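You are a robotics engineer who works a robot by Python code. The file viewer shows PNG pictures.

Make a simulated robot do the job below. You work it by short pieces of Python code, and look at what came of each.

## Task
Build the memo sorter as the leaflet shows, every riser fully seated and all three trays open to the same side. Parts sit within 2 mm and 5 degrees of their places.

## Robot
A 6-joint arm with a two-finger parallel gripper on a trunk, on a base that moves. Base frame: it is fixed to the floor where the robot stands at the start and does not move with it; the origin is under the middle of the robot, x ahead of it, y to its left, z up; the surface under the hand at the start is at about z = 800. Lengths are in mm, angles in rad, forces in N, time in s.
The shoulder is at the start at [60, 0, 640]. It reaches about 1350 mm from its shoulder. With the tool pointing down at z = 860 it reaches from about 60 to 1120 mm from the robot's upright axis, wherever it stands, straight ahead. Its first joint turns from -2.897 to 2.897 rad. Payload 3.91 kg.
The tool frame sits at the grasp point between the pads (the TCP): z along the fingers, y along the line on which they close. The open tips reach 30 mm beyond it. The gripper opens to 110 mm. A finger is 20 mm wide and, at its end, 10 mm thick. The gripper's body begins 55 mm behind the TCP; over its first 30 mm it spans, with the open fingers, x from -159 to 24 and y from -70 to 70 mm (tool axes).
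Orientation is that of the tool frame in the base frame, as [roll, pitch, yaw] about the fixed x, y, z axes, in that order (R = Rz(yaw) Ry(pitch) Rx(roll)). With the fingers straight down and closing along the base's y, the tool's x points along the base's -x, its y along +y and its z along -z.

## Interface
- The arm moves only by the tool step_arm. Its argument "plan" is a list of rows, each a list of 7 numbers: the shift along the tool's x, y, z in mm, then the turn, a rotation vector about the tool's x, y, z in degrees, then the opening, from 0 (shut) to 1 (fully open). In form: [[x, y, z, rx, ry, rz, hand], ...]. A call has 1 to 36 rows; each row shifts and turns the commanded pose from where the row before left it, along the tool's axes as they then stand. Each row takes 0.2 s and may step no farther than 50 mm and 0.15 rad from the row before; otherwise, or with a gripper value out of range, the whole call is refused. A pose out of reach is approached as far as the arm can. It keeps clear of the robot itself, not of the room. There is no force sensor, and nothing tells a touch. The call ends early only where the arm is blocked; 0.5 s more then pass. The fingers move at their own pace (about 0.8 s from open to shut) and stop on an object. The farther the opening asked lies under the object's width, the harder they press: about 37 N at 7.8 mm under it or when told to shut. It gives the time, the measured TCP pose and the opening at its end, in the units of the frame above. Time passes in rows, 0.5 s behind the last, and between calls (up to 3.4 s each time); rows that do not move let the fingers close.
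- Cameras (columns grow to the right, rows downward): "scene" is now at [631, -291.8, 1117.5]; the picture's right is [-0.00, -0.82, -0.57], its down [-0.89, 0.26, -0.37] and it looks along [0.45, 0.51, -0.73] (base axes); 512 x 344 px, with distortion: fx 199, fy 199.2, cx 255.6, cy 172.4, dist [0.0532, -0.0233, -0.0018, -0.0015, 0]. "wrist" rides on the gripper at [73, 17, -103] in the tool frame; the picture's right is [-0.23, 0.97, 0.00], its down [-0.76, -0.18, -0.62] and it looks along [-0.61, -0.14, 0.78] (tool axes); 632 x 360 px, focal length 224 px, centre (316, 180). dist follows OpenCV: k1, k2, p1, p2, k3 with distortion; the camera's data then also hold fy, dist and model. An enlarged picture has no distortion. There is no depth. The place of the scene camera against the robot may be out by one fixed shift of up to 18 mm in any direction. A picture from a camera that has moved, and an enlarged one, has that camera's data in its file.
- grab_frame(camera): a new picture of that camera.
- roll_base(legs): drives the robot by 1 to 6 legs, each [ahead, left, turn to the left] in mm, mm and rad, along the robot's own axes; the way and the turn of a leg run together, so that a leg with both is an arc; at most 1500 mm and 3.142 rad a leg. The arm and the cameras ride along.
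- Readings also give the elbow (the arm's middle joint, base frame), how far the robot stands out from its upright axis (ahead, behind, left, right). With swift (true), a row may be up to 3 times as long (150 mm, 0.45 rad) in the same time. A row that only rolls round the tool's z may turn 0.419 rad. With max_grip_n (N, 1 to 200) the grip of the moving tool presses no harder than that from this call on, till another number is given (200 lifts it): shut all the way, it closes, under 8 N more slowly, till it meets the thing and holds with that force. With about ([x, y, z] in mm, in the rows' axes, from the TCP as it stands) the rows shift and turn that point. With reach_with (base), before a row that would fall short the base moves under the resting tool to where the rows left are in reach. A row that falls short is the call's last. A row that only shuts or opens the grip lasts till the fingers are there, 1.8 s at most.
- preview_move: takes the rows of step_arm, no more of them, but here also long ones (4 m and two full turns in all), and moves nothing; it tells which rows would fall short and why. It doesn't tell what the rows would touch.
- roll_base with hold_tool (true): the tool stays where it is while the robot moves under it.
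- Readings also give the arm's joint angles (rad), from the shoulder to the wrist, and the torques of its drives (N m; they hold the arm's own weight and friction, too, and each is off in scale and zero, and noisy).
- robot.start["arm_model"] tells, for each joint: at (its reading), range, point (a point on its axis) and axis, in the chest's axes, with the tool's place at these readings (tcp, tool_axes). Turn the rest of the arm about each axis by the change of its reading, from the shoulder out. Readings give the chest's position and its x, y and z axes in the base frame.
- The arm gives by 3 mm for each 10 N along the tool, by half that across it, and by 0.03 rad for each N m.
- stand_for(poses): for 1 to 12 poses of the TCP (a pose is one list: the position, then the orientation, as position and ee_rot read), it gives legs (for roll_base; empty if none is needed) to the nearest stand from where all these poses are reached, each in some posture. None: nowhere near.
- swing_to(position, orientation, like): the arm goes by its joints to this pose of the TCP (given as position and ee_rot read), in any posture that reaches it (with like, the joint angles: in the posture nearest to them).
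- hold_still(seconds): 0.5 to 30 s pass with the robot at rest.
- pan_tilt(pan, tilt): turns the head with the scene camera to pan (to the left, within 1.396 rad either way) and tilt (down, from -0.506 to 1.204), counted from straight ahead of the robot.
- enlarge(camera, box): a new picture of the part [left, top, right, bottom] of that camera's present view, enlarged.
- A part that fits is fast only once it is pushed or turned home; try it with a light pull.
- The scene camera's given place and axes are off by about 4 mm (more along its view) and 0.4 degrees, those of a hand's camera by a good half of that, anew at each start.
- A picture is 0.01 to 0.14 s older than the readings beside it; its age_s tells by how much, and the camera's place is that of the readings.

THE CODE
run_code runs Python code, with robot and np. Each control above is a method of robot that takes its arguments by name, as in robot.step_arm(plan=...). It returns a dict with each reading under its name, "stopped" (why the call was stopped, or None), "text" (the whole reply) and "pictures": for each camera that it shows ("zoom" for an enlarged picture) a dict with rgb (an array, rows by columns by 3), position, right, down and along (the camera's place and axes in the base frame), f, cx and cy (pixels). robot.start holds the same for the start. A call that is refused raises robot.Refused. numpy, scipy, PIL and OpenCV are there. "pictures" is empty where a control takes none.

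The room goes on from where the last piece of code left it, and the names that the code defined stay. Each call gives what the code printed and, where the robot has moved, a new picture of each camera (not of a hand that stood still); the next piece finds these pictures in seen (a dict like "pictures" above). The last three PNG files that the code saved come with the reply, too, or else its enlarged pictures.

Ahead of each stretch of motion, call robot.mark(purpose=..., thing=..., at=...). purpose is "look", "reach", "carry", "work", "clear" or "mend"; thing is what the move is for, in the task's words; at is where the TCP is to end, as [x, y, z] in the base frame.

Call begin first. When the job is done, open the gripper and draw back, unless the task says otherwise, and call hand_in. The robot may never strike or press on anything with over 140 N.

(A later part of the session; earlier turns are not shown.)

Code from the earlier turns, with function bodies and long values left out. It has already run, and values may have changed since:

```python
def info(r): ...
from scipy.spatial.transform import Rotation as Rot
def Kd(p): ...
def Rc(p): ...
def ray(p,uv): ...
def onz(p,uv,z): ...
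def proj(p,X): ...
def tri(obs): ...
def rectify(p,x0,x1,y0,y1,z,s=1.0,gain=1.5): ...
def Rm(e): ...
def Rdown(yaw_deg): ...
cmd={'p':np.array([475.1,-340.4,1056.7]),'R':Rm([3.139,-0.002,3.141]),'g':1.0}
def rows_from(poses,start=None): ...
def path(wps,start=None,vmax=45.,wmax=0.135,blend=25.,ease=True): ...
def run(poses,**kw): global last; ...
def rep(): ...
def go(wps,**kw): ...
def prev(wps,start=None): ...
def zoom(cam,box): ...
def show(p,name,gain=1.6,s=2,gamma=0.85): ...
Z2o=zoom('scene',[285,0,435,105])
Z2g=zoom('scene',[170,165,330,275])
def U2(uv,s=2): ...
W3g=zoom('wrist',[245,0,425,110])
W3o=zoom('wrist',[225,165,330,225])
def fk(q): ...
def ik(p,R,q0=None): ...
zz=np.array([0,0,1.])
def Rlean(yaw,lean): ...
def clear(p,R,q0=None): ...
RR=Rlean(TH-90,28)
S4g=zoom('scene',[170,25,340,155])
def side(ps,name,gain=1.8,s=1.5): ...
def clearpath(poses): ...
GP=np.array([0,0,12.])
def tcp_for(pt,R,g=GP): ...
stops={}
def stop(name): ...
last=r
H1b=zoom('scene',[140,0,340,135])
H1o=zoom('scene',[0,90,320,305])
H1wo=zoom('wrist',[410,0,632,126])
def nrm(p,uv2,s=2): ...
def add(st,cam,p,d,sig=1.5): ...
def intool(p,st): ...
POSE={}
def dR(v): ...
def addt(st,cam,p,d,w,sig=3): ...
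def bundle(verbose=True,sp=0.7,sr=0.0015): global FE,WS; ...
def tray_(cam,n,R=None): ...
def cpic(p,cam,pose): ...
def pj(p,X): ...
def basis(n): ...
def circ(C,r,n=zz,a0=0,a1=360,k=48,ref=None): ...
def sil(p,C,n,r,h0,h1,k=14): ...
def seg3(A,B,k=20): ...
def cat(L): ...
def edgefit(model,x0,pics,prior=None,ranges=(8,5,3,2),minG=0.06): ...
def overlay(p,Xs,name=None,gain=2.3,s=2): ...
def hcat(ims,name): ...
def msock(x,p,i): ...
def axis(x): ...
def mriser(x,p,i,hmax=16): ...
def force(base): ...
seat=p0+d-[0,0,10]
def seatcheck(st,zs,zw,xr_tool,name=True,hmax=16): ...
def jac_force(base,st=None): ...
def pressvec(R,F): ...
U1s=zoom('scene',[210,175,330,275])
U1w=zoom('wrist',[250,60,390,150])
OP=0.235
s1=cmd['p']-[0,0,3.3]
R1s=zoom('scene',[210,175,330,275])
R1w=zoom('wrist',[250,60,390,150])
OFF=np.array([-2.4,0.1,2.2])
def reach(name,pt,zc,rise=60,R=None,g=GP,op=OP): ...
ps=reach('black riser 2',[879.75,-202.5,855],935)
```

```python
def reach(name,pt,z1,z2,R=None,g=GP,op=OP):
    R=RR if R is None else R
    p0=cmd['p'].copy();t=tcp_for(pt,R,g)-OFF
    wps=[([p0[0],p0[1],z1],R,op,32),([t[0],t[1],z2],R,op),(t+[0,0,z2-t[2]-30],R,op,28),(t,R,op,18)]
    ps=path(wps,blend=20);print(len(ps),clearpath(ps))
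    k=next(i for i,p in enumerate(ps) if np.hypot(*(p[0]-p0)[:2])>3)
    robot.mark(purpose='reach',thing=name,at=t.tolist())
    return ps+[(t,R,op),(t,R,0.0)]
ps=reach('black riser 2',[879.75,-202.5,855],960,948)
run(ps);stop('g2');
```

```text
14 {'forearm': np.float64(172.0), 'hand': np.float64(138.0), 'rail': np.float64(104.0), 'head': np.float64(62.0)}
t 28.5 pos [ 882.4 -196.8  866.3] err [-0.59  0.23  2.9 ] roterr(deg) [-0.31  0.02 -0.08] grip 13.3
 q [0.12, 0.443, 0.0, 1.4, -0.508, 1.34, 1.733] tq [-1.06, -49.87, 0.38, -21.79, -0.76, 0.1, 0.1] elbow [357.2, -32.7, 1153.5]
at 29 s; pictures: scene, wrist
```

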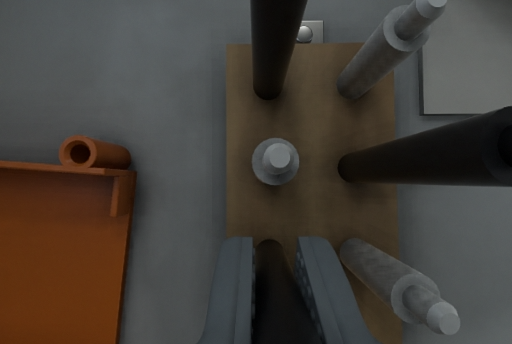

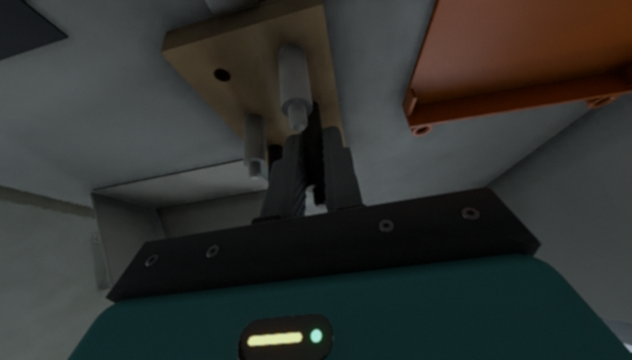

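```python
G2o=zoom('scene',[0,110,200,244]);G2w=zoom('wrist',[390,20,632,158])
def spose(st): return (stops[st]['p'],stops[st]['R'])
def msock1(x,p,i): return cat([circ(x[:3],7.95),circ(x[:3],5.55)])
Bw=cpic(stops['r1']['wrist'],'w',spose('r1'));est=onz(Bw,(530,56.5),825.);print(est)
def carry(name,sock,L,z1,z2,gap=7,R=None,g=GP,via=None):
    R=RR if R is None else R
    h=tcp_for(np.array(sock)+[0,0,L+gap],R,g)-OFF;p0=cmd['p'].copy()
    wps=[(p0+[0,0,14],R,0,14),([p0[0],p0[1],z1],R,0,35)]+([(v,R,0) for v in via] if via else [])+[([h[0],h[1],z2],R,0),(h,R,0,20)]
    ps=path(wps,blend=18);print(len(ps),clearpath(ps))
    robot.mark(purpose='carry',thing=name,at=h.tolist());run(ps)
def measure(st,hs=40,hmax=16,g=GP,box=([210,175,330,275],[250,60,390,150]),guess=None,gap=7):
    zs=zoom('scene',box[0]);zw=zoom('wrist',box[1]);ps_=spose(st);A=cpic(zs,'sA',ps_);B=cpic(zw,'w',ps_)
    g0=ps_[0]+ps_[1]@g-[0,0,hs]
    mr=lambda x,p,i: mriser(x,p,i,hmax)
    xr,q=edgefit(mr,np.r_[g0,0,0],[A,B],prior=[3,3,3,0.01,0.01],ranges=(14,8,5,3,2));print('riser',xr,q,'vs expected',xr[:3]-g0)
    c0=g0-[0,0,10+gap] if guess is None else np.array(guess,float);best=None
    for dx in(-2,0,2):
        for dy in(-2,0,2):
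            for dz in(-1.5,1.5):
                x,q=edgefit(msock1,c0+[dx,dy,dz],[A,B],ranges=(8,4,2))
                if best is None or q[1]>best[1][1]: best=(x,q)
    xs,q=best;tip=xr[:3]-10*axis(xr);print('socket',xs,q,'socket - tip',xs-tip)
    hcat([overlay(A,[msock1(xs,A,0)[0],mr(xr,A,0)[0]])[200:,200:800],overlay(B,[msock1(xs,B,1)[0],mr(xr,B,1)[0]])[50:650,300:850]],'a.png')
    return xs-tip,xs
carry('black riser 2',[est[0],est[1],825],50,948,935)
stop('i2');d,sk=measure('i2')
```

```text
[752.16 -73.43 825.  ]
10 {'forearm': np.float64(174.0), 'hand': np.float64(169.0), 'rail': np.float64(113.0), 'head': np.float64(87.0)}
t 31.0 pos [753.  -66.9 892.7] err [-2.4   1.06  2.3 ] roterr(deg) [-0.31  0.02 -0.08] grip 13.3
 q [-0.042, 0.213, 0.0, 1.686, -0.496, 1.37, 1.897] tq [0.7, -37.47, 0.24, -21.3, -0.83, 0.18, 0.02] elbow [228.7, 9.3, 1211.0]
riser [751.99 -73.47 842.     0.     0.  ] (0.26, 94, 110) vs expected [-0.16 -0.94 -0.13]
socket [754.1  -74.92 824.86] (0.28, 123, 192) socket - tip [ 2.11 -1.44 -7.14]
at 31 s; pictures: scene, wrist, a.png
```

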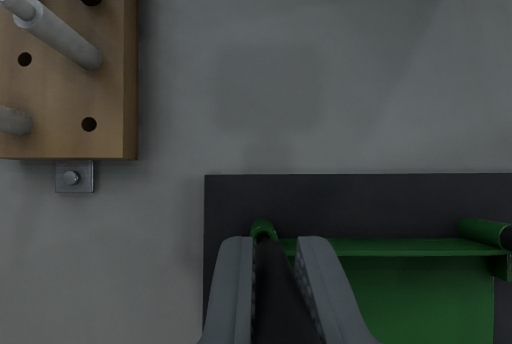

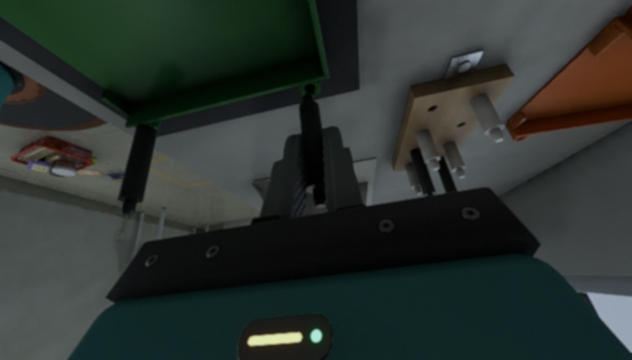

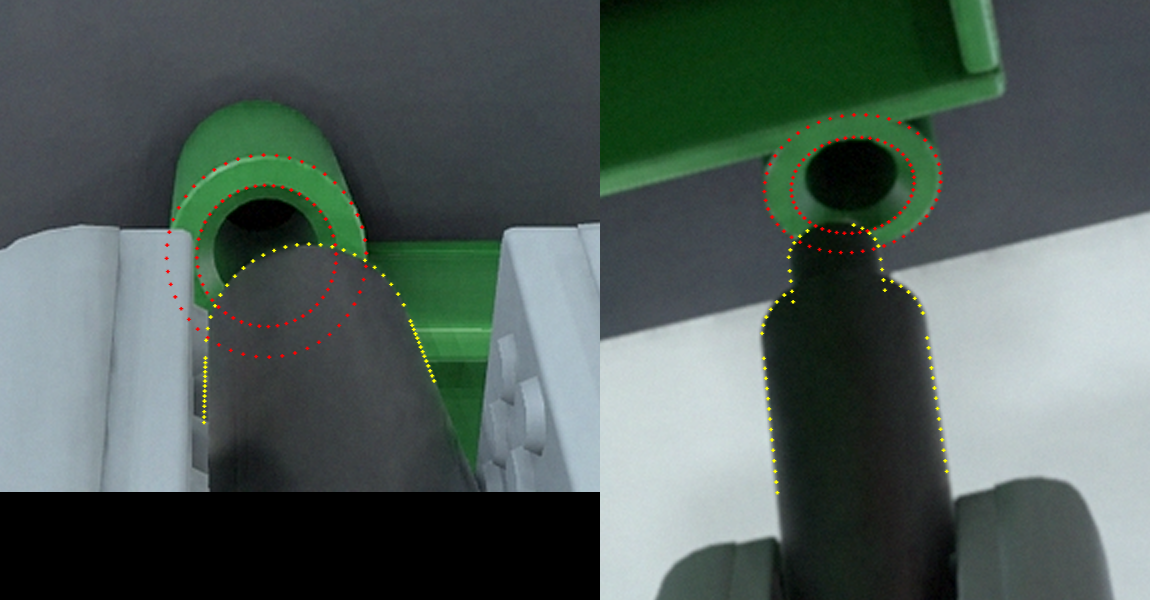

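```python
def insert(name,d,st,R=None,F=12):
    R=RR if R is None else R
    p0=cmd['p'].copy();d=np.array(d);seat=p0+d-[0,0,10];xy=np.array([d[0],d[1],0])
    seq=[p0+xy*0.8+[0,0,d[2]*0.3],p0+xy+[0,0,d[2]*0.65],p0+d,p0+d-[0,0,3.5],p0+d-[0,0,7],seat+pressvec(R,2),seat+pressvec(R,F*0.75),seat+pressvec(R,F)]
    robot.mark(purpose='work',thing=name,at=seat.tolist())
    run([(p,R,0) for p in seq]);stop('p'+st);f=jac_force(stops['i'+st]['tq']);mv=np.array(last['position'])-stops['i'+st]['p']
    print('force',f,'moved',mv,'to seat',seat-p0)
    zs=zoom('scene',[210,175,330,275]);zw=zoom('wrist',[250,60,390,150])
    hcat([overlay(zs,[])[200:,200:850],overlay(zw,[])[100:650,250:850]],'a.png')
    return seat
def release(name,seat,R=None,op=OP):
    R=RR if R is None else R
    robot.mark(purpose='clear',thing=name,at=seat.tolist())
    run([(seat+pressvec(R,2),R,0),(seat+pressvec(R,2),R,op)])
seat=insert('black riser 2 into the green tray',d*[0.85,0.9,1],'2')
```

```text
t 32.7 pos [753.3 -69.3 875.9] err [-3.78  0.69  8.61] roterr(deg) [-0.52 -0.26 -0.09] grip 13.3
 q [-0.04, 0.223, 0.0, 1.705, -0.503, 1.34, 1.913] tq [-0.09, -26.91, -0.1, -13.07, 0.72, -0.27, 0.03] elbow [239.6, 9.5, 1208.8]
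force [ 0.28 -0.64 15.46] moved [  0.3  -2.4 -16.8] to seat [  1.79  -1.29 -17.14]
at 33 s; pictures: scene, wrist, a.png
```

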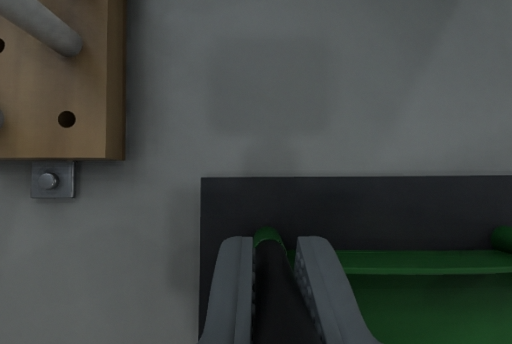

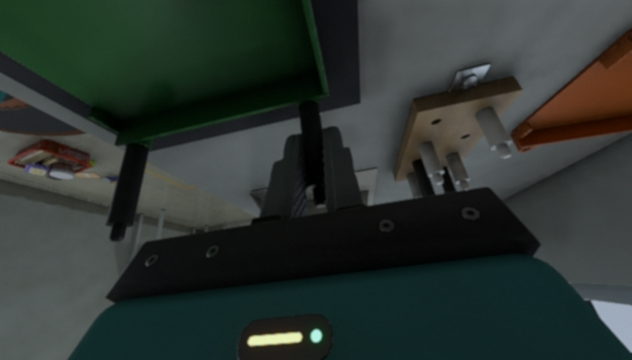

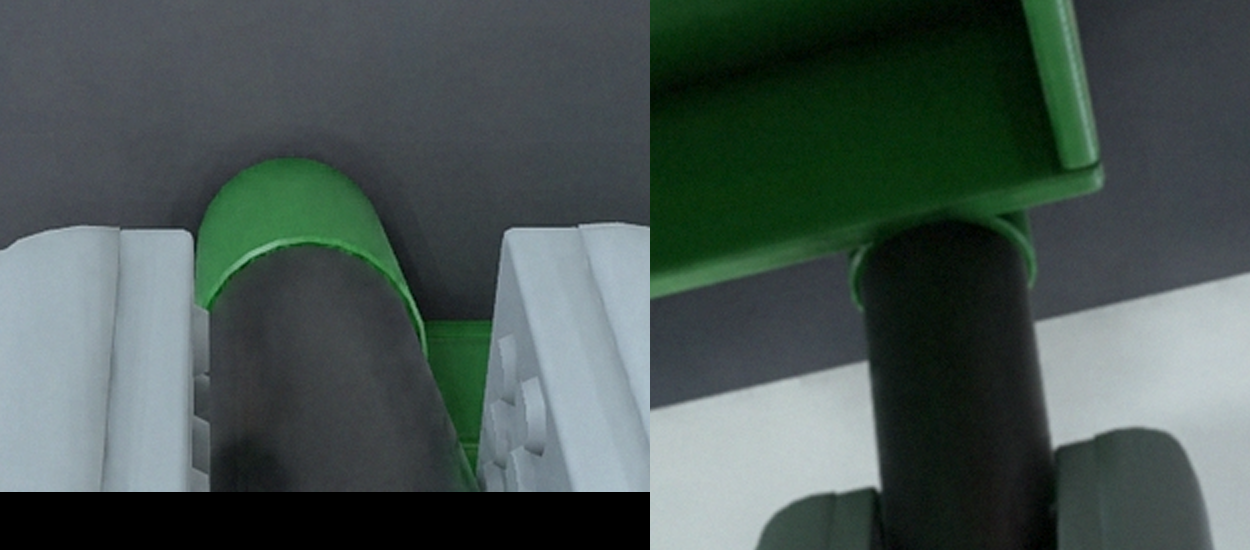

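```python
release('black riser 2',seat)
ps=reach('black riser 3',[834.0,-236.0,855],960,945)
c=clearpath(ps)
if min(c.values())>30: run(ps);stop('g3')
```

```text
t 33.5 pos [754.1 -69.2 875.2] err [-3.07  0.18  2.94] roterr(deg) [-0.53  0.05 -0.25] grip 26.5
 q [-0.04, 0.223, 0.0, 1.707, -0.501, 1.34, 1.913] tq [-0.85, -36.82, -0.27, -20.16, -0.73, 0.25, 0.03] elbow [234.7, 4.8, 1206.8]
12 {'forearm': np.float64(137.0), 'hand': np.float64(125.0), 'rail': np.float64(61.0), 'head': np.float64(52.0)}
t 36.9 pos [ 834.5 -230.1  866. ] err [-2.74  0.43  2.6 ] roterr(deg) [-0.36  0.02 -0.08] grip 13.3
 q [0.169, 0.375, 0.0, 1.506, -0.518, 1.286, 1.71] tq [-0.76, -44.92, 0.06, -21.39, -0.8, 0.13, 0.12] elbow [318.2, -45.9, 1174.5]
at 37 s; pictures: scene, wrist
```

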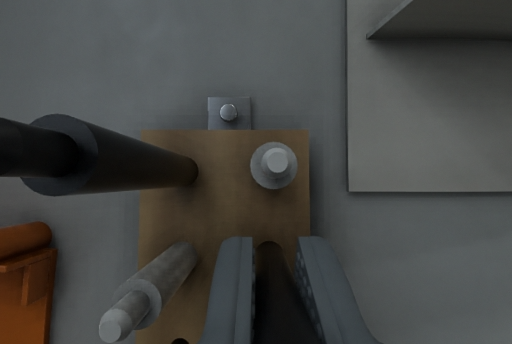

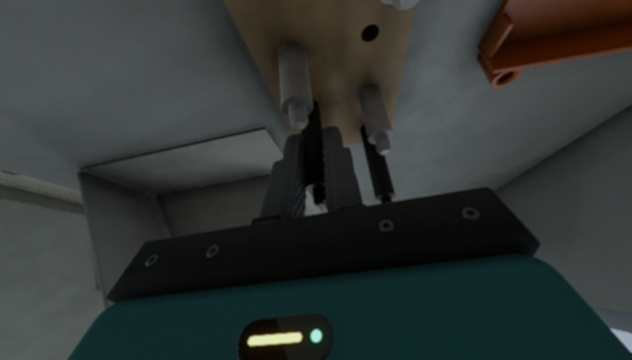

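```python
OFF=np.array([-2.8,0.6,2.2])
carry('black riser 3',[638.8,77.2,825],50,945,945,via=[[775,-135,975],[700,-15,975]])
stop('i3');d,sk=measure('i3')
```

```text
15 {'forearm': np.float64(138.0), 'hand': np.float64(121.0), 'rail': np.float64(60.0), 'head': np.float64(41.0)}
t 41.1 pos [638.9  83.1 894.2] err [-3.54  0.93  3.8 ] roterr(deg) [-0.36  0.02 -0.08] grip 13.3
 q [-0.295, 0.072, 0.0, 1.862, -0.449, 1.445, 2.129] tq [-0.97, -28.56, 0.49, -20.9, -0.91, 0.43, -0.06] elbow [146.4, 25.7, 1228.2]
riser [638.13  77.43 843.5   -0.    -0.03] (0.32, 86, 110) vs expected [ 0.08 -0.03 -0.14]
socket [638.8   75.42 825.2 ] (0.42, 110, 192) socket - tip [ 0.65 -2.33 -8.3 ]
at 41 s; pictures: scene, wrist, a.png
```

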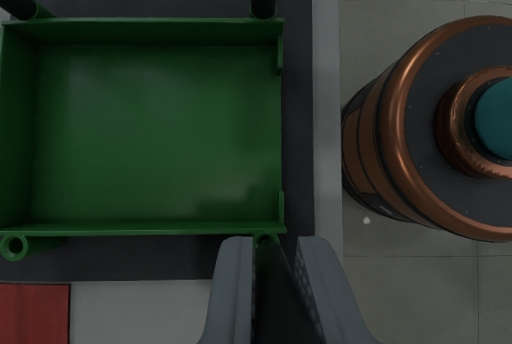

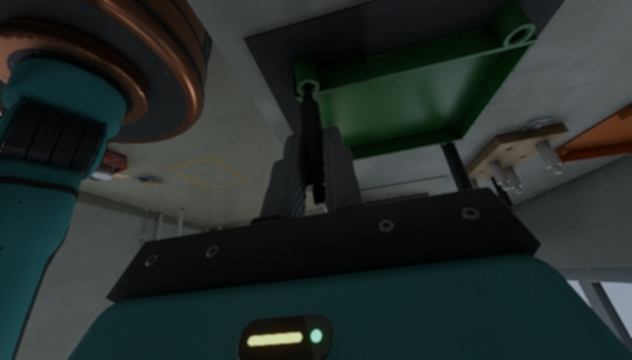

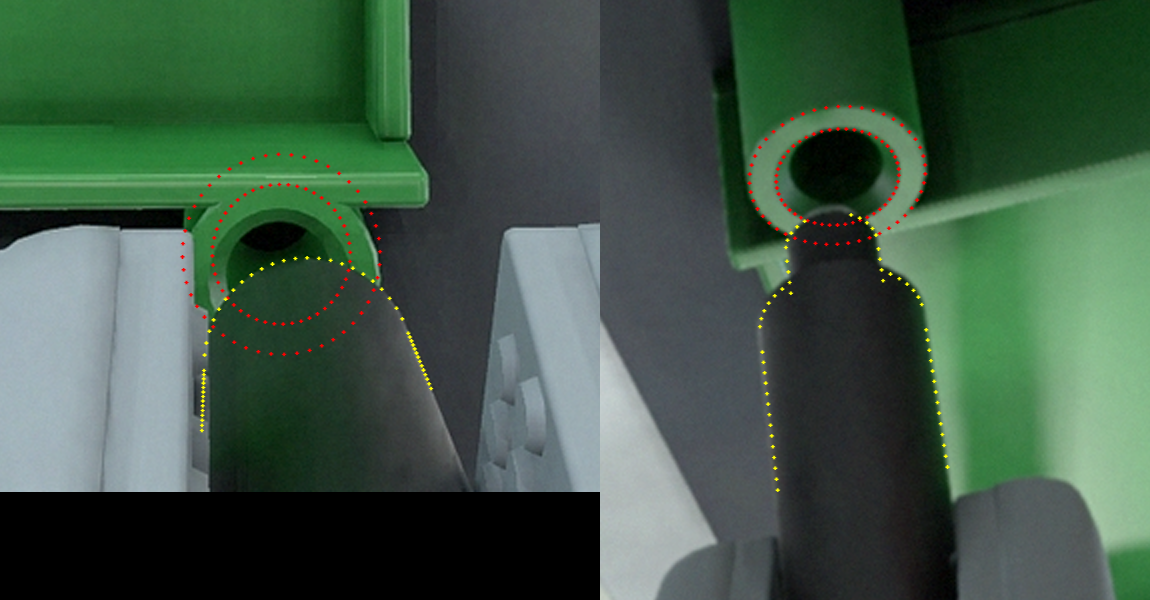

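```python
def msock2(x,p,i):
    ref=p['position']-x[:3]
    L=[circ(x[:3],7.95),circ(x[:3],5.55),circ(x[:3]-[0,0,1.4],4.2,zz,*((0,360) if i==0 else (70,290)),40,ref)]
    return cat(L)
def measure(st,hs=40,hmax=16,g=GP,box=([210,175,330,275],[250,60,390,150]),guess=None,gap=7):
    zs=zoom('scene',box[0]);zw=zoom('wrist',box[1]);ps_=spose(st);A=cpic(zs,'sA',ps_);B=cpic(zw,'w',ps_)
    g0=ps_[0]+ps_[1]@g-[0,0,hs]
    mr=lambda x,p,i: mriser(x,p,i,hmax)
    xr,q=edgefit(mr,np.r_[g0,0,0],[A,B],prior=[3,3,3,0.005,0.005],ranges=(14,8,5,3,2));print('riser',xr,np.degrees(xr[3:]),q,'vs expected',xr[:3]-g0)
    c0=g0-[0,0,10+gap] if guess is None else np.array(guess,float);res=[]
    for dx in(-2,0,2):
        for dy in(-2,-0.7,0.7,2):
            for dz in(-2,0,2):
                res.append(edgefit(msock2,c0+[dx,dy,dz],[A,B],ranges=(6,3,2),minG=0.04))
    res.sort(key=lambda r:-r[1][1]);xs,q=res[0]
    alt=[r for r in res if np.linalg.norm(r[0]-xs)>0.7][:1]
    tip=xr[:3]-10*axis(xr);print('socket',xs,q,'next best',alt,'\nsocket - tip',xs-tip)
    hcat([overlay(A,[msock2(xs,A,0)[0],mr(xr,A,0)[0]])[200:,200:800],overlay(B,[msock2(xs,B,1)[0],mr(xr,B,1)[0]])[50:650,300:850]],'a.png')
    return xs-tip,xs
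d,sk=measure('i3',gap=8.5)
```

```text
riser [638.12  77.43 843.49  -0.    -0.03] [-0.05 -1.68] (0.32, 85, 110) vs expected [ 0.08 -0.03 -0.15]
socket [639.22  76.9  826.82] (0.28, 225, 272) next best [(array([639.44,  77.74, 827.69]), (0.37, 196, 272))] 
socket - tip [ 1.09 -0.82 -6.68]
at 41 s; pictures: a.png
```

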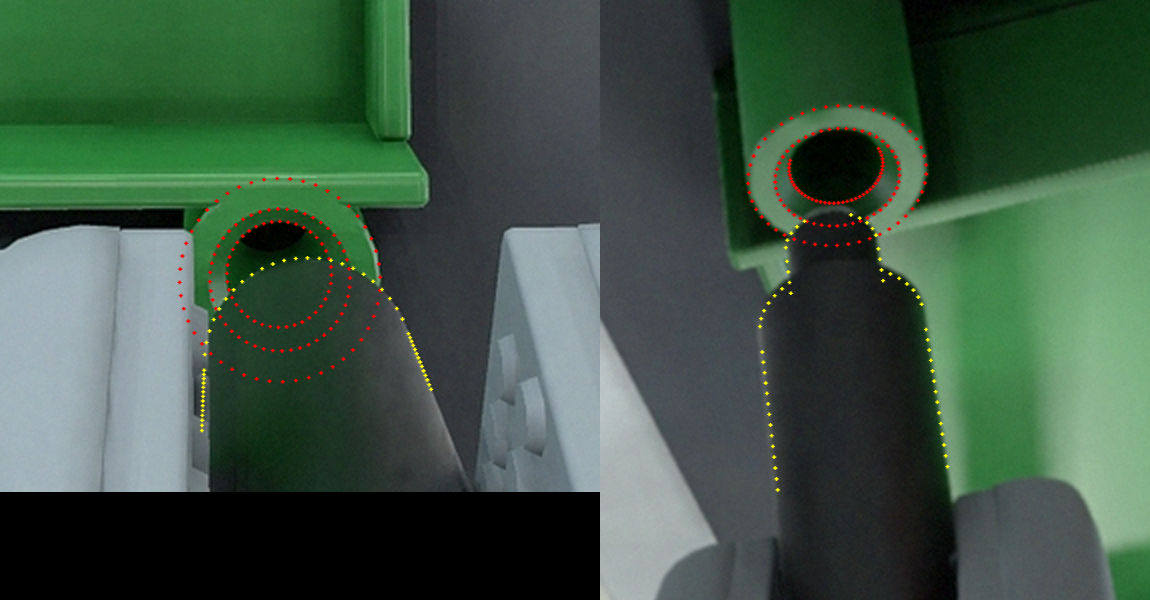

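```python
seat=insert('black riser 3 into the green tray',[0.95,-0.6,d[2]],'3')
```

```text
t 42.9 pos [640.9  82.1 877.2] err [-2.38  1.27  9.45] roterr(deg) [-0.56 -0.15 -0.09] grip 13.3
 q [-0.293, 0.084, 0.0, 1.881, -0.452, 1.417, 2.143] tq [-1.32, -19.05, 0.02, -12.48, 0.7, -0.56, 0.03] elbow [151.4, 30.2, 1229.5]
force [ 0.05 -0.5  17.11] moved [  2.  -1. -17.] to seat [  0.95  -0.6  -16.68]
at 43 s; pictures: scene, wrist, a.png
```

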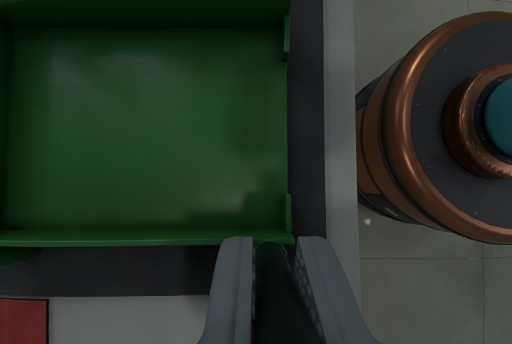

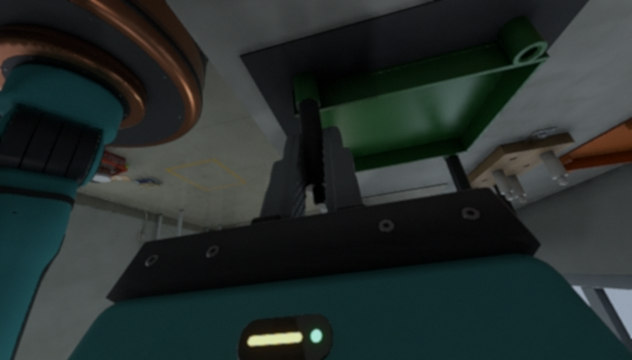

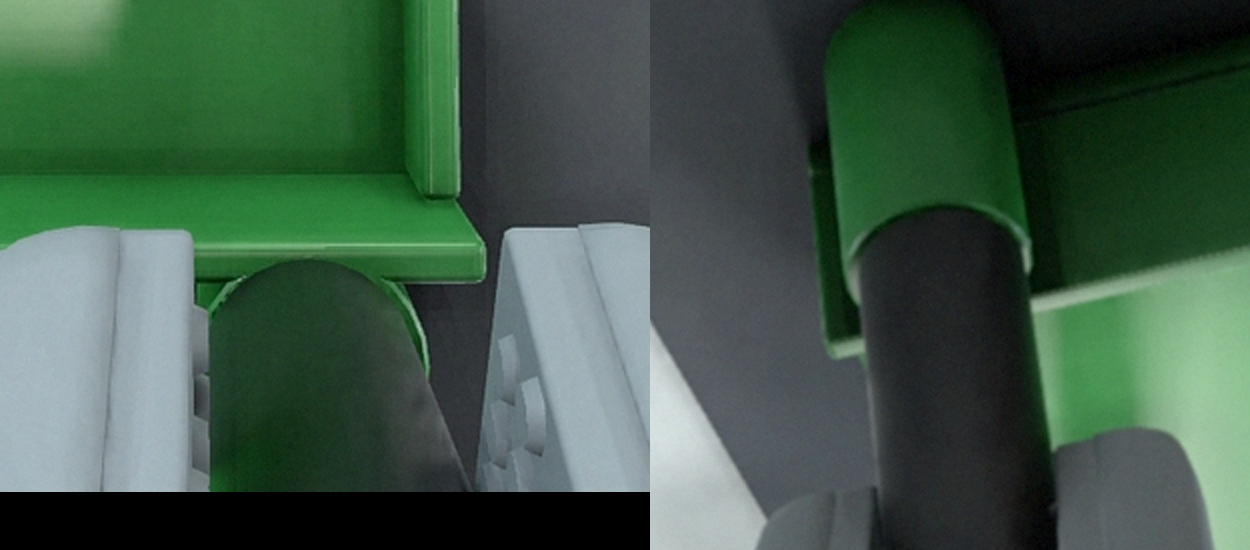

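```python
A=cpic(H1b,'sA',POSE['h1']);b4=onz(A,U2((195,50)),875);print(b4)
release('black riser 3',seat)
OFF=np.array([-2.0,0.3,2.6])
ps=reach('black riser 4',[867.5,-281.8,855],960,940)
c=clearpath(ps)
if min(c.values())>30 and np.linalg.norm(b4[:2]-[867.5,-281.8])<2: run(ps);stop('g4')
```

```text
[ 867.11 -281.65  875.  ]
t 43.7 pos [639.8  81.5 875. ] err [-3.57  0.05  2.28] roterr(deg) [-0.26 -0.09 -0.14] grip 26.1
 q [-0.29, 0.082, 0.0, 1.885, -0.447, 1.414, 2.14] tq [-0.66, -28.31, 0.25, -20.28, -0.7, 0.4, -0.02] elbow [151.3, 25.5, 1227.2]
17 {'forearm': np.float64(104.0), 'hand': np.float64(126.0), 'rail': np.float64(58.0), 'head': np.float64(51.0)}
t 48.6 pos [ 867.6 -277.4  867.6] err [-2.74 -0.87  4.6 ] roterr(deg) [-0.16 -0.16 -0.12] grip 13.1
 q [0.218, 0.443, 0.0, 1.4, -0.511, 1.293, 1.648] tq [-1.94, -48.93, 0.87, -20.18, -0.32, 0.85, -0.15] elbow [351.4, -64.2, 1157.2]
at 49 s; pictures: scene, wrist
```

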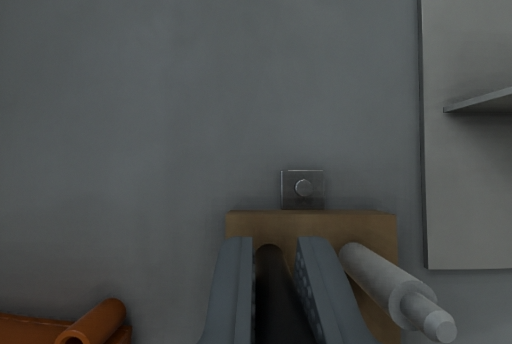

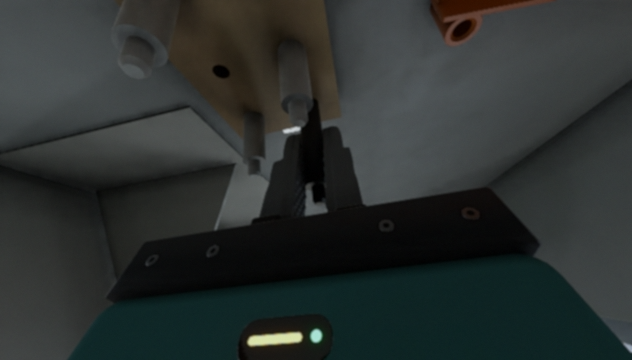

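```python
print(jac_force(stops['g2']['tq']))
OFF=np.array([-2.8,0.6,2.6])
carry('black riser 4',[773.6,56.9,825.7],50,942,935,via=[[825,-90,950]])
stop('i4');d,sk=measure('i4')
```

```text
[ 2.79 -1.87  1.43]
14 {'forearm': np.float64(106.0), 'hand': np.float64(136.0), 'rail': np.float64(61.0), 'head': np.float64(85.0)}
t 52.6 pos [773.8  61.6 893.6] err [-3.44 -0.27  2.9 ] roterr(deg) [-0.14 -0.01 -0.08] grip 13.1
 q [-0.213, 0.274, 0.0, 1.6, -0.459, 1.463, 2.033] tq [0.26, -40.52, 0.09, -21.15, -0.88, 0.2, 0.15] elbow [263.6, 42.9, 1198.1]
riser [773.27  57.45 842.33  -0.01  -0.  ] [-0.61 -0.04] (0.3, 95, 110) vs expected [ 0.31  1.44 -0.69]
socket [774.02  55.23 826.02] (0.29, 227, 272) next best [(array([774.49,  56.95, 827.92]), (0.39, 193, 272))] 
socket - tip [ 0.65 -2.23 -6.31]
at 53 s; pictures: scene, wrist, a.png
```

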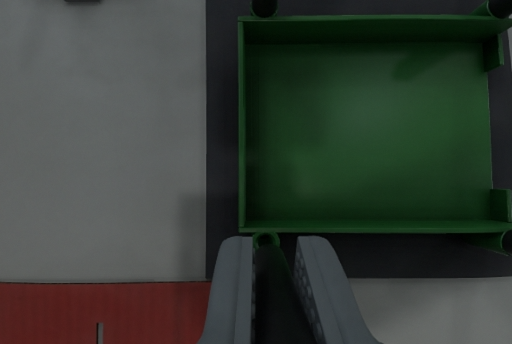

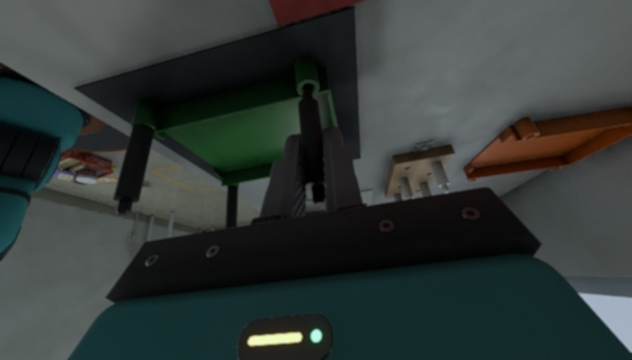

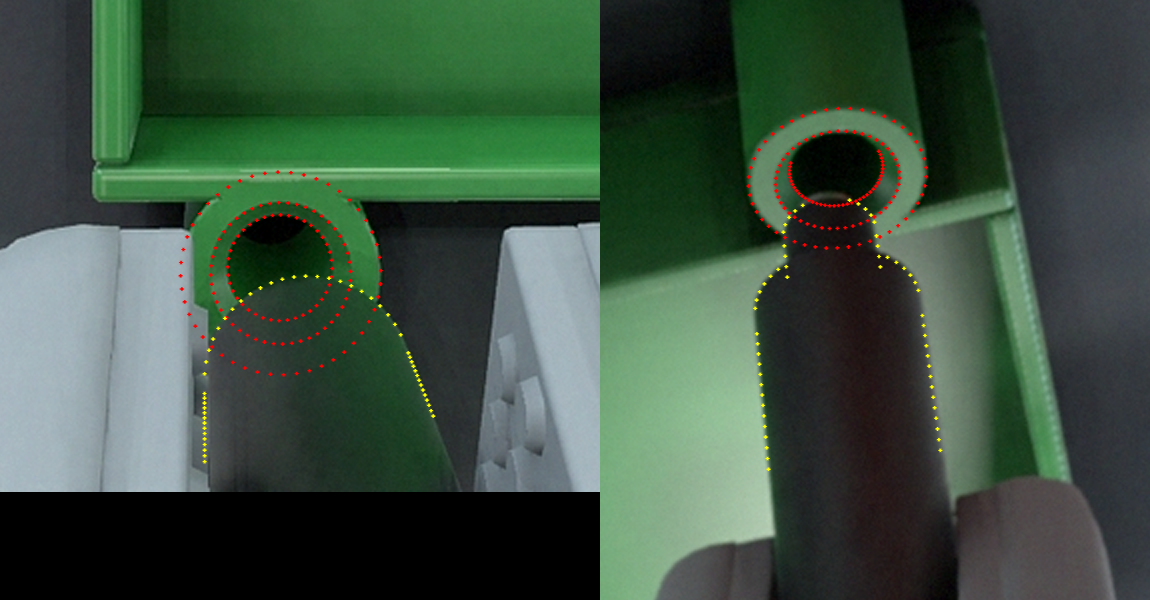

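```python
I4o=zoom('wrist',[440,90,632,200])
seat=insert('black riser 4 into the green tray',d*[0.85,0.95,1],'4')
```

```text
t 54.4 pos [776.1  60.4 877.2] err [-1.58  1.38  8.78] roterr(deg) [-0.1  -0.17 -0.23] grip 13.1
 q [-0.209, 0.283, 0.0, 1.621, -0.463, 1.435, 2.046] tq [-1.23, -31.16, -0.53, -13.89, 0.33, 0.03, 0.15] elbow [267.6, 41.3, 1194.3]
force [ 1.65 -0.62 13.07] moved [  2.3  -1.2 -16.4] to seat [  0.55  -2.12 -16.31]
at 54 s; pictures: scene, wrist, a.png
```

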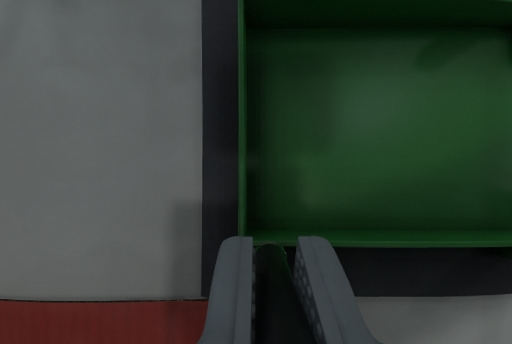

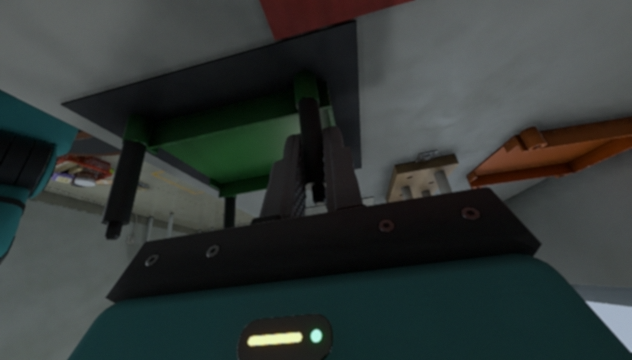

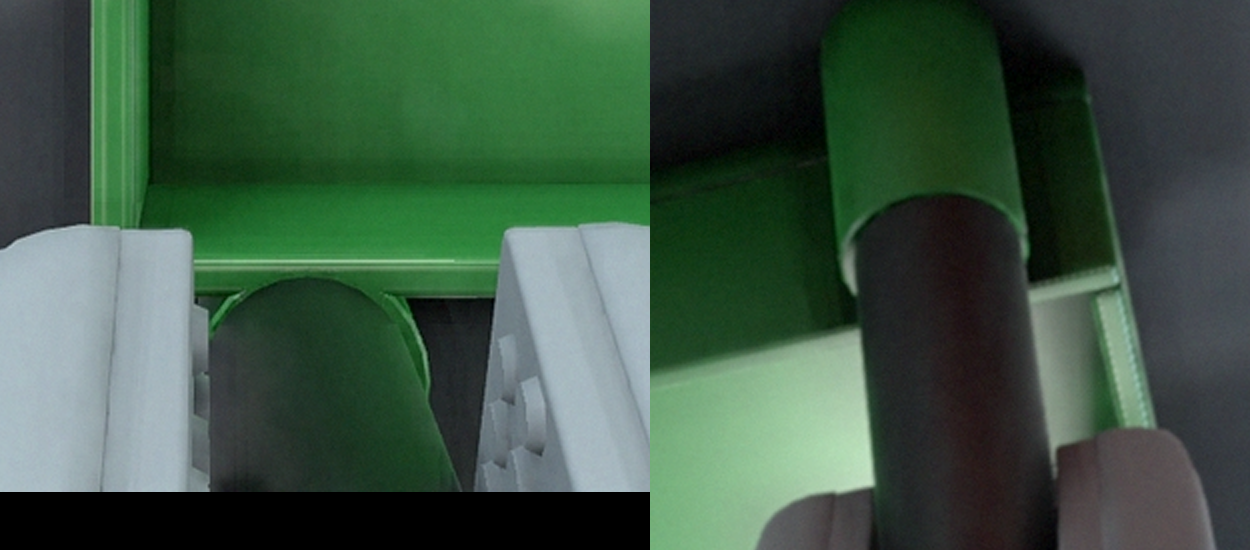

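```python
def trayT(x):
    R=Rot.from_euler('xyz',[x[4] if len(x)>4 else 0,x[5] if len(x)>5 else 0,x[3]],degrees=True).as_matrix();return np.array(x[:3]),R
DIM=dict(a=68.,b=66.6,wo=61.,wi=58.5,L=78.,H=24.)
def traycurves(D,parts=('sock','wall')):
    L=[]
    if 'sock' in parts:
        for sa in(1,-1):
            for sb in(1,-1):
                C=np.array([sa*D['a'],sb*D['b'],0]);ref=np.array([0,sb,0.])
                L+=[circ(C,7.95,zz,-120,120,24,ref),circ(C,5.55,k=24)]
    if 'wall' in parts:
        for sb in(1,-1):
            L+=[seg3([-55,sb*D['wo'],0],[55,sb*D['wo'],0],24),seg3([-72,sb*D['wi'],0],[72,sb*D['wi'],0],24)]
        L+=[seg3([D['L'],-56,0],[D['L'],56,0],24),seg3([D['L']-2.5,-56,0],[D['L']-2.5,56,0],24)]
    return cat(L)
TC=traycurves(DIM)
def mtray(x,p,i):
    t,R=trayT(x);return TC[0]@R.T+t,TC[1]@R.T
def mtrayD(x,p,i):
    t,R=trayT(x[:4]);c=traycurves(dict(a=x[4],b=x[5],wo=x[6],wi=x[7],L=x[8]));return c[0]@R.T+t,c[1]@R.T
pg=[cpic(Z2g,'s0',POSE['s4']),cpic(W3g,'w',POSE['s4']),cpic(S4g,'sA',POSE['s4'])]
def mtrayDz(x,p,i): return mtrayD(np.r_[x[:2],825.5,x[2:]],p,i)
x,q=edgefit(mtrayDz,[695,1.3,-8.8,68,66.6,61,58.5,78],pg,ranges=(3,2,1.5));print('green at start',x,q)
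po=[cpic(H1o,'sA',POSE['h1']),cpic(H1wo,'w',POSE['h1']),cpic(Z2o,'s0',POSE['s4']),cpic(W3o,'w',POSE['s4'])]
xo,q=edgefit(mtray,[1036,-211.5,823.5,-12.9],po,ranges=(5,3,2));print('orange',xo,q)
xo2,q=edgefit(mtray,xo,po[:2],ranges=(4,3,2));print('orange h1',xo2,q)
p2=[cpic(G2o,'sA',spose('g2')),cpic(G2w,'w',spose('g2'))]
xo3,q=edgefit(mtray,xo,p2,ranges=(8,5,3,2));print('orange g2',xo3,q)
hcat([overlay(po[0],[mtray(xo2,0,0)[0]],s=1.5),overlay(po[1],[mtray(xo2,0,0)[0]],s=1.5)],'a.png')
hcat([overlay(po[2],[mtray(xo,0,0)[0]],s=1.5,gain=1.5),overlay(pg[0],[mtrayDz(x,0,0)[0]],s=1.5,gain=1.5)],'b.png')
```

```text
green at start [694.95   1.4   -8.85  68.02  66.56  60.98  58.2   80.2 ] (0.26, 837, 1008)
orange [1035.99 -211.84  822.64  -13.25] (0.39, 711, 1344)
orange h1 [1035.87 -211.65  822.77  -13.25] (0.28, 248, 672)
orange g2 [1035.32 -211.75  823.07  -13.44] (0.52, 114, 672)
at 54 s; pictures: a.png, b.png
```

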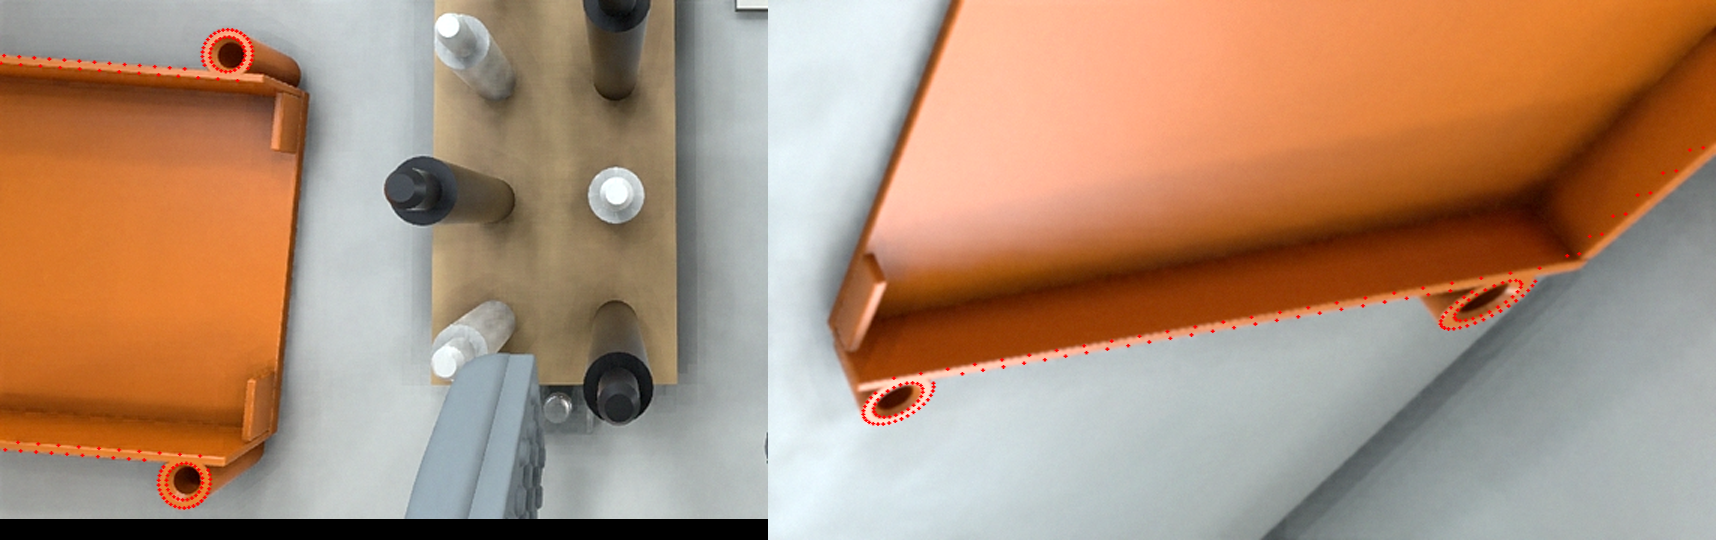

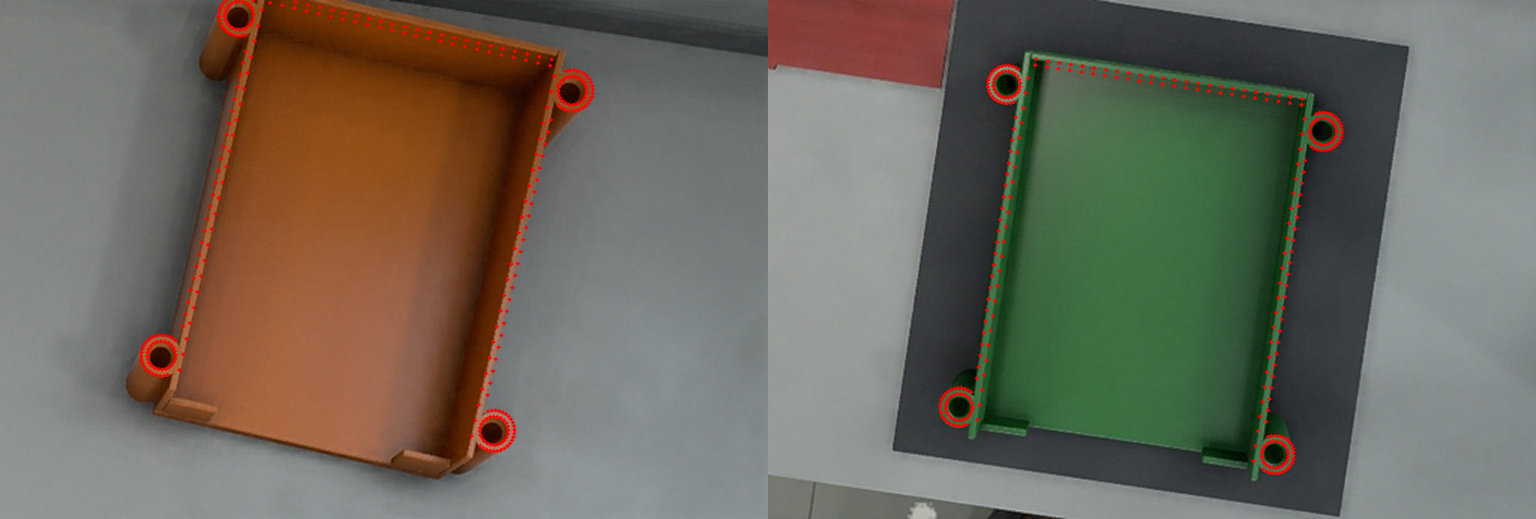

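```python
DIM.update(a=68.,b=66.55,wo=61.,wi=58.3,L=82.7);TC=traycurves(DIM)
release('black riser 4',seat);stop('r4')
R4s=zoom('scene',[200,0,512,344]);R4w=zoom('wrist',[50,40,400,240])
yo=-13.25;RO=Rlean(yo,28);uo=np.array([np.cos(np.radians(yo)),np.sin(np.radians(yo)),0]);vo=np.array([-uo[1],uo[0],0])
GT=np.array([0,0,22.])
gp=np.array([1035.9,-211.7,0])+59.65*vo+3*uo
t=tcp_for(gp,RO,GT);t[2]=837.2
OFF=np.array([-2.0,0.3,3.0]);t=t-OFF
p0=cmd['p'].copy()
wps=[([p0[0],p0[1],960],RR,OP,32),(t+[-8,5,75],RO,0.25),(t+[0,0,35],RO,0.25,28)]
ps=path(wps,blend=20);print(len(ps),clearpath(ps),t);prev(wps+[(t,RO,0.25)])
robot.mark(purpose='reach',thing='orange tray',at=t.tolist())
run(ps);stop('ho');tO=t
```

```text
t 55.2 pos [775.1  60.  875.7] err [-2.67  0.37  2.31] roterr(deg) [-0.06  0.09 -0.2 ] grip 26.2
 q [-0.209, 0.281, 0.0, 1.623, -0.463, 1.436, 2.046] tq [-0.8, -39.62, 0.42, -21.41, -0.69, 0.44, 0.03] elbow [267.3, 43.7, 1198.2]
16 {'forearm': np.float64(156.0), 'hand': np.float64(236.0), 'rail': np.float64(194.0), 'head': np.float64(218.0)} [1044.44 -152.26  834.2 ]
every row is in reach
t 59.6 pos [1042.4 -151.6  871.5] err [-2.04  0.66  2.3 ] roterr(deg) [-0.06 -0.12  0.14] grip 26.2
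 q [0.145, 0.543, 0.0, 1.229, -0.052, 0.874, 0.108] tq [-0.19, -54.14, -0.19, -22.52, -0.27, -0.72, 0.04] elbow [404.7, -48.7, 1120.7]
at 60 s; pictures: scene, wrist, 153_zoom.png, 154_zoom.png
```

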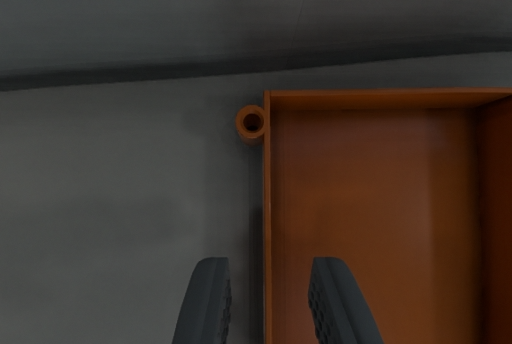

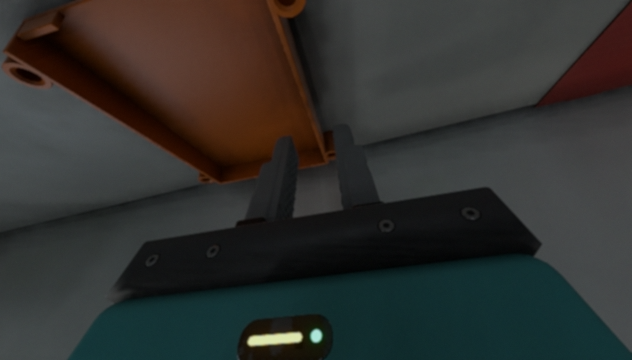

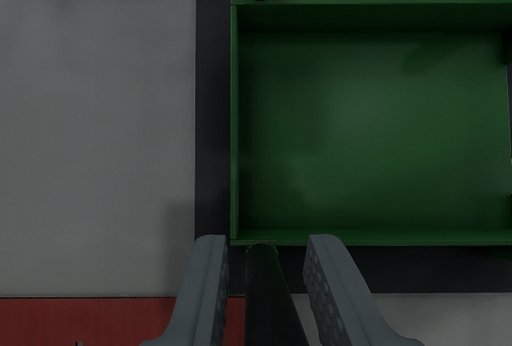

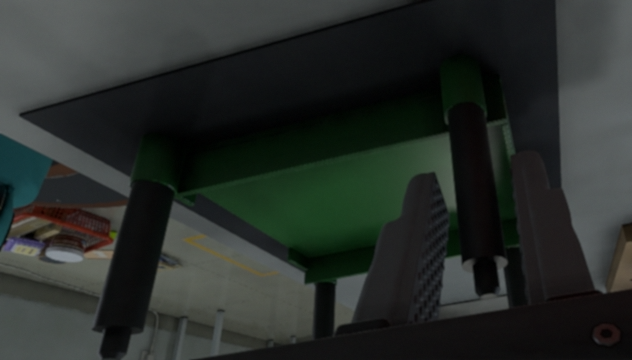

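```python
HOs=zoom('scene',[190,70,512,300]);HOf=zoom('scene',[180,230,370,344]);HOw=zoom('wrist',[0,0,360,205])
A=cpic(HOs,'sA',spose('ho'));B=cpic(HOw,'w',spose('ho'))
x,q=edgefit(mtray,[1035.9,-211.7,823,-13.25],[A,B],ranges=(6,4,3,2));print(x,q)
x6,q=edgefit(mtray,np.r_[x,0,0],[A,B],ranges=(3,2));print(x6,q)
P,R=spose('ho');t_,R_=trayT(x);print('grip point in tray frame',R_.T@(P+R@GT-t_),'hand yaw',np.degrees(np.arctan2(-R[0,1],R[1,1])))
F=cpic(HOf,'sA',spose('ho'));w=stops['ho']['g']
fc=np.array([P+R@np.array([sx*(10+FE[0]),sy*(w/2+FE[1]),30]) for sx in(1,-1) for sy in(1,-1)])
overlay(A,[mtray(x,0,0)[0]],'a.png');overlay(B,[mtray(x,0,0)[0]],'b.png');overlay(F,[fc],'c.png');
```

```text
[1036.11 -212.11  821.92  -13.14] (0.5, 279, 672)
[1036.01 -212.05  822.02  -13.11    0.12    0.08] (0.5, 267, 672)
grip point in tray frame [ 2.74 60.35 30.17] hand yaw -13.113405064057467
at 60 s; pictures: a.png, b.png, c.png
```

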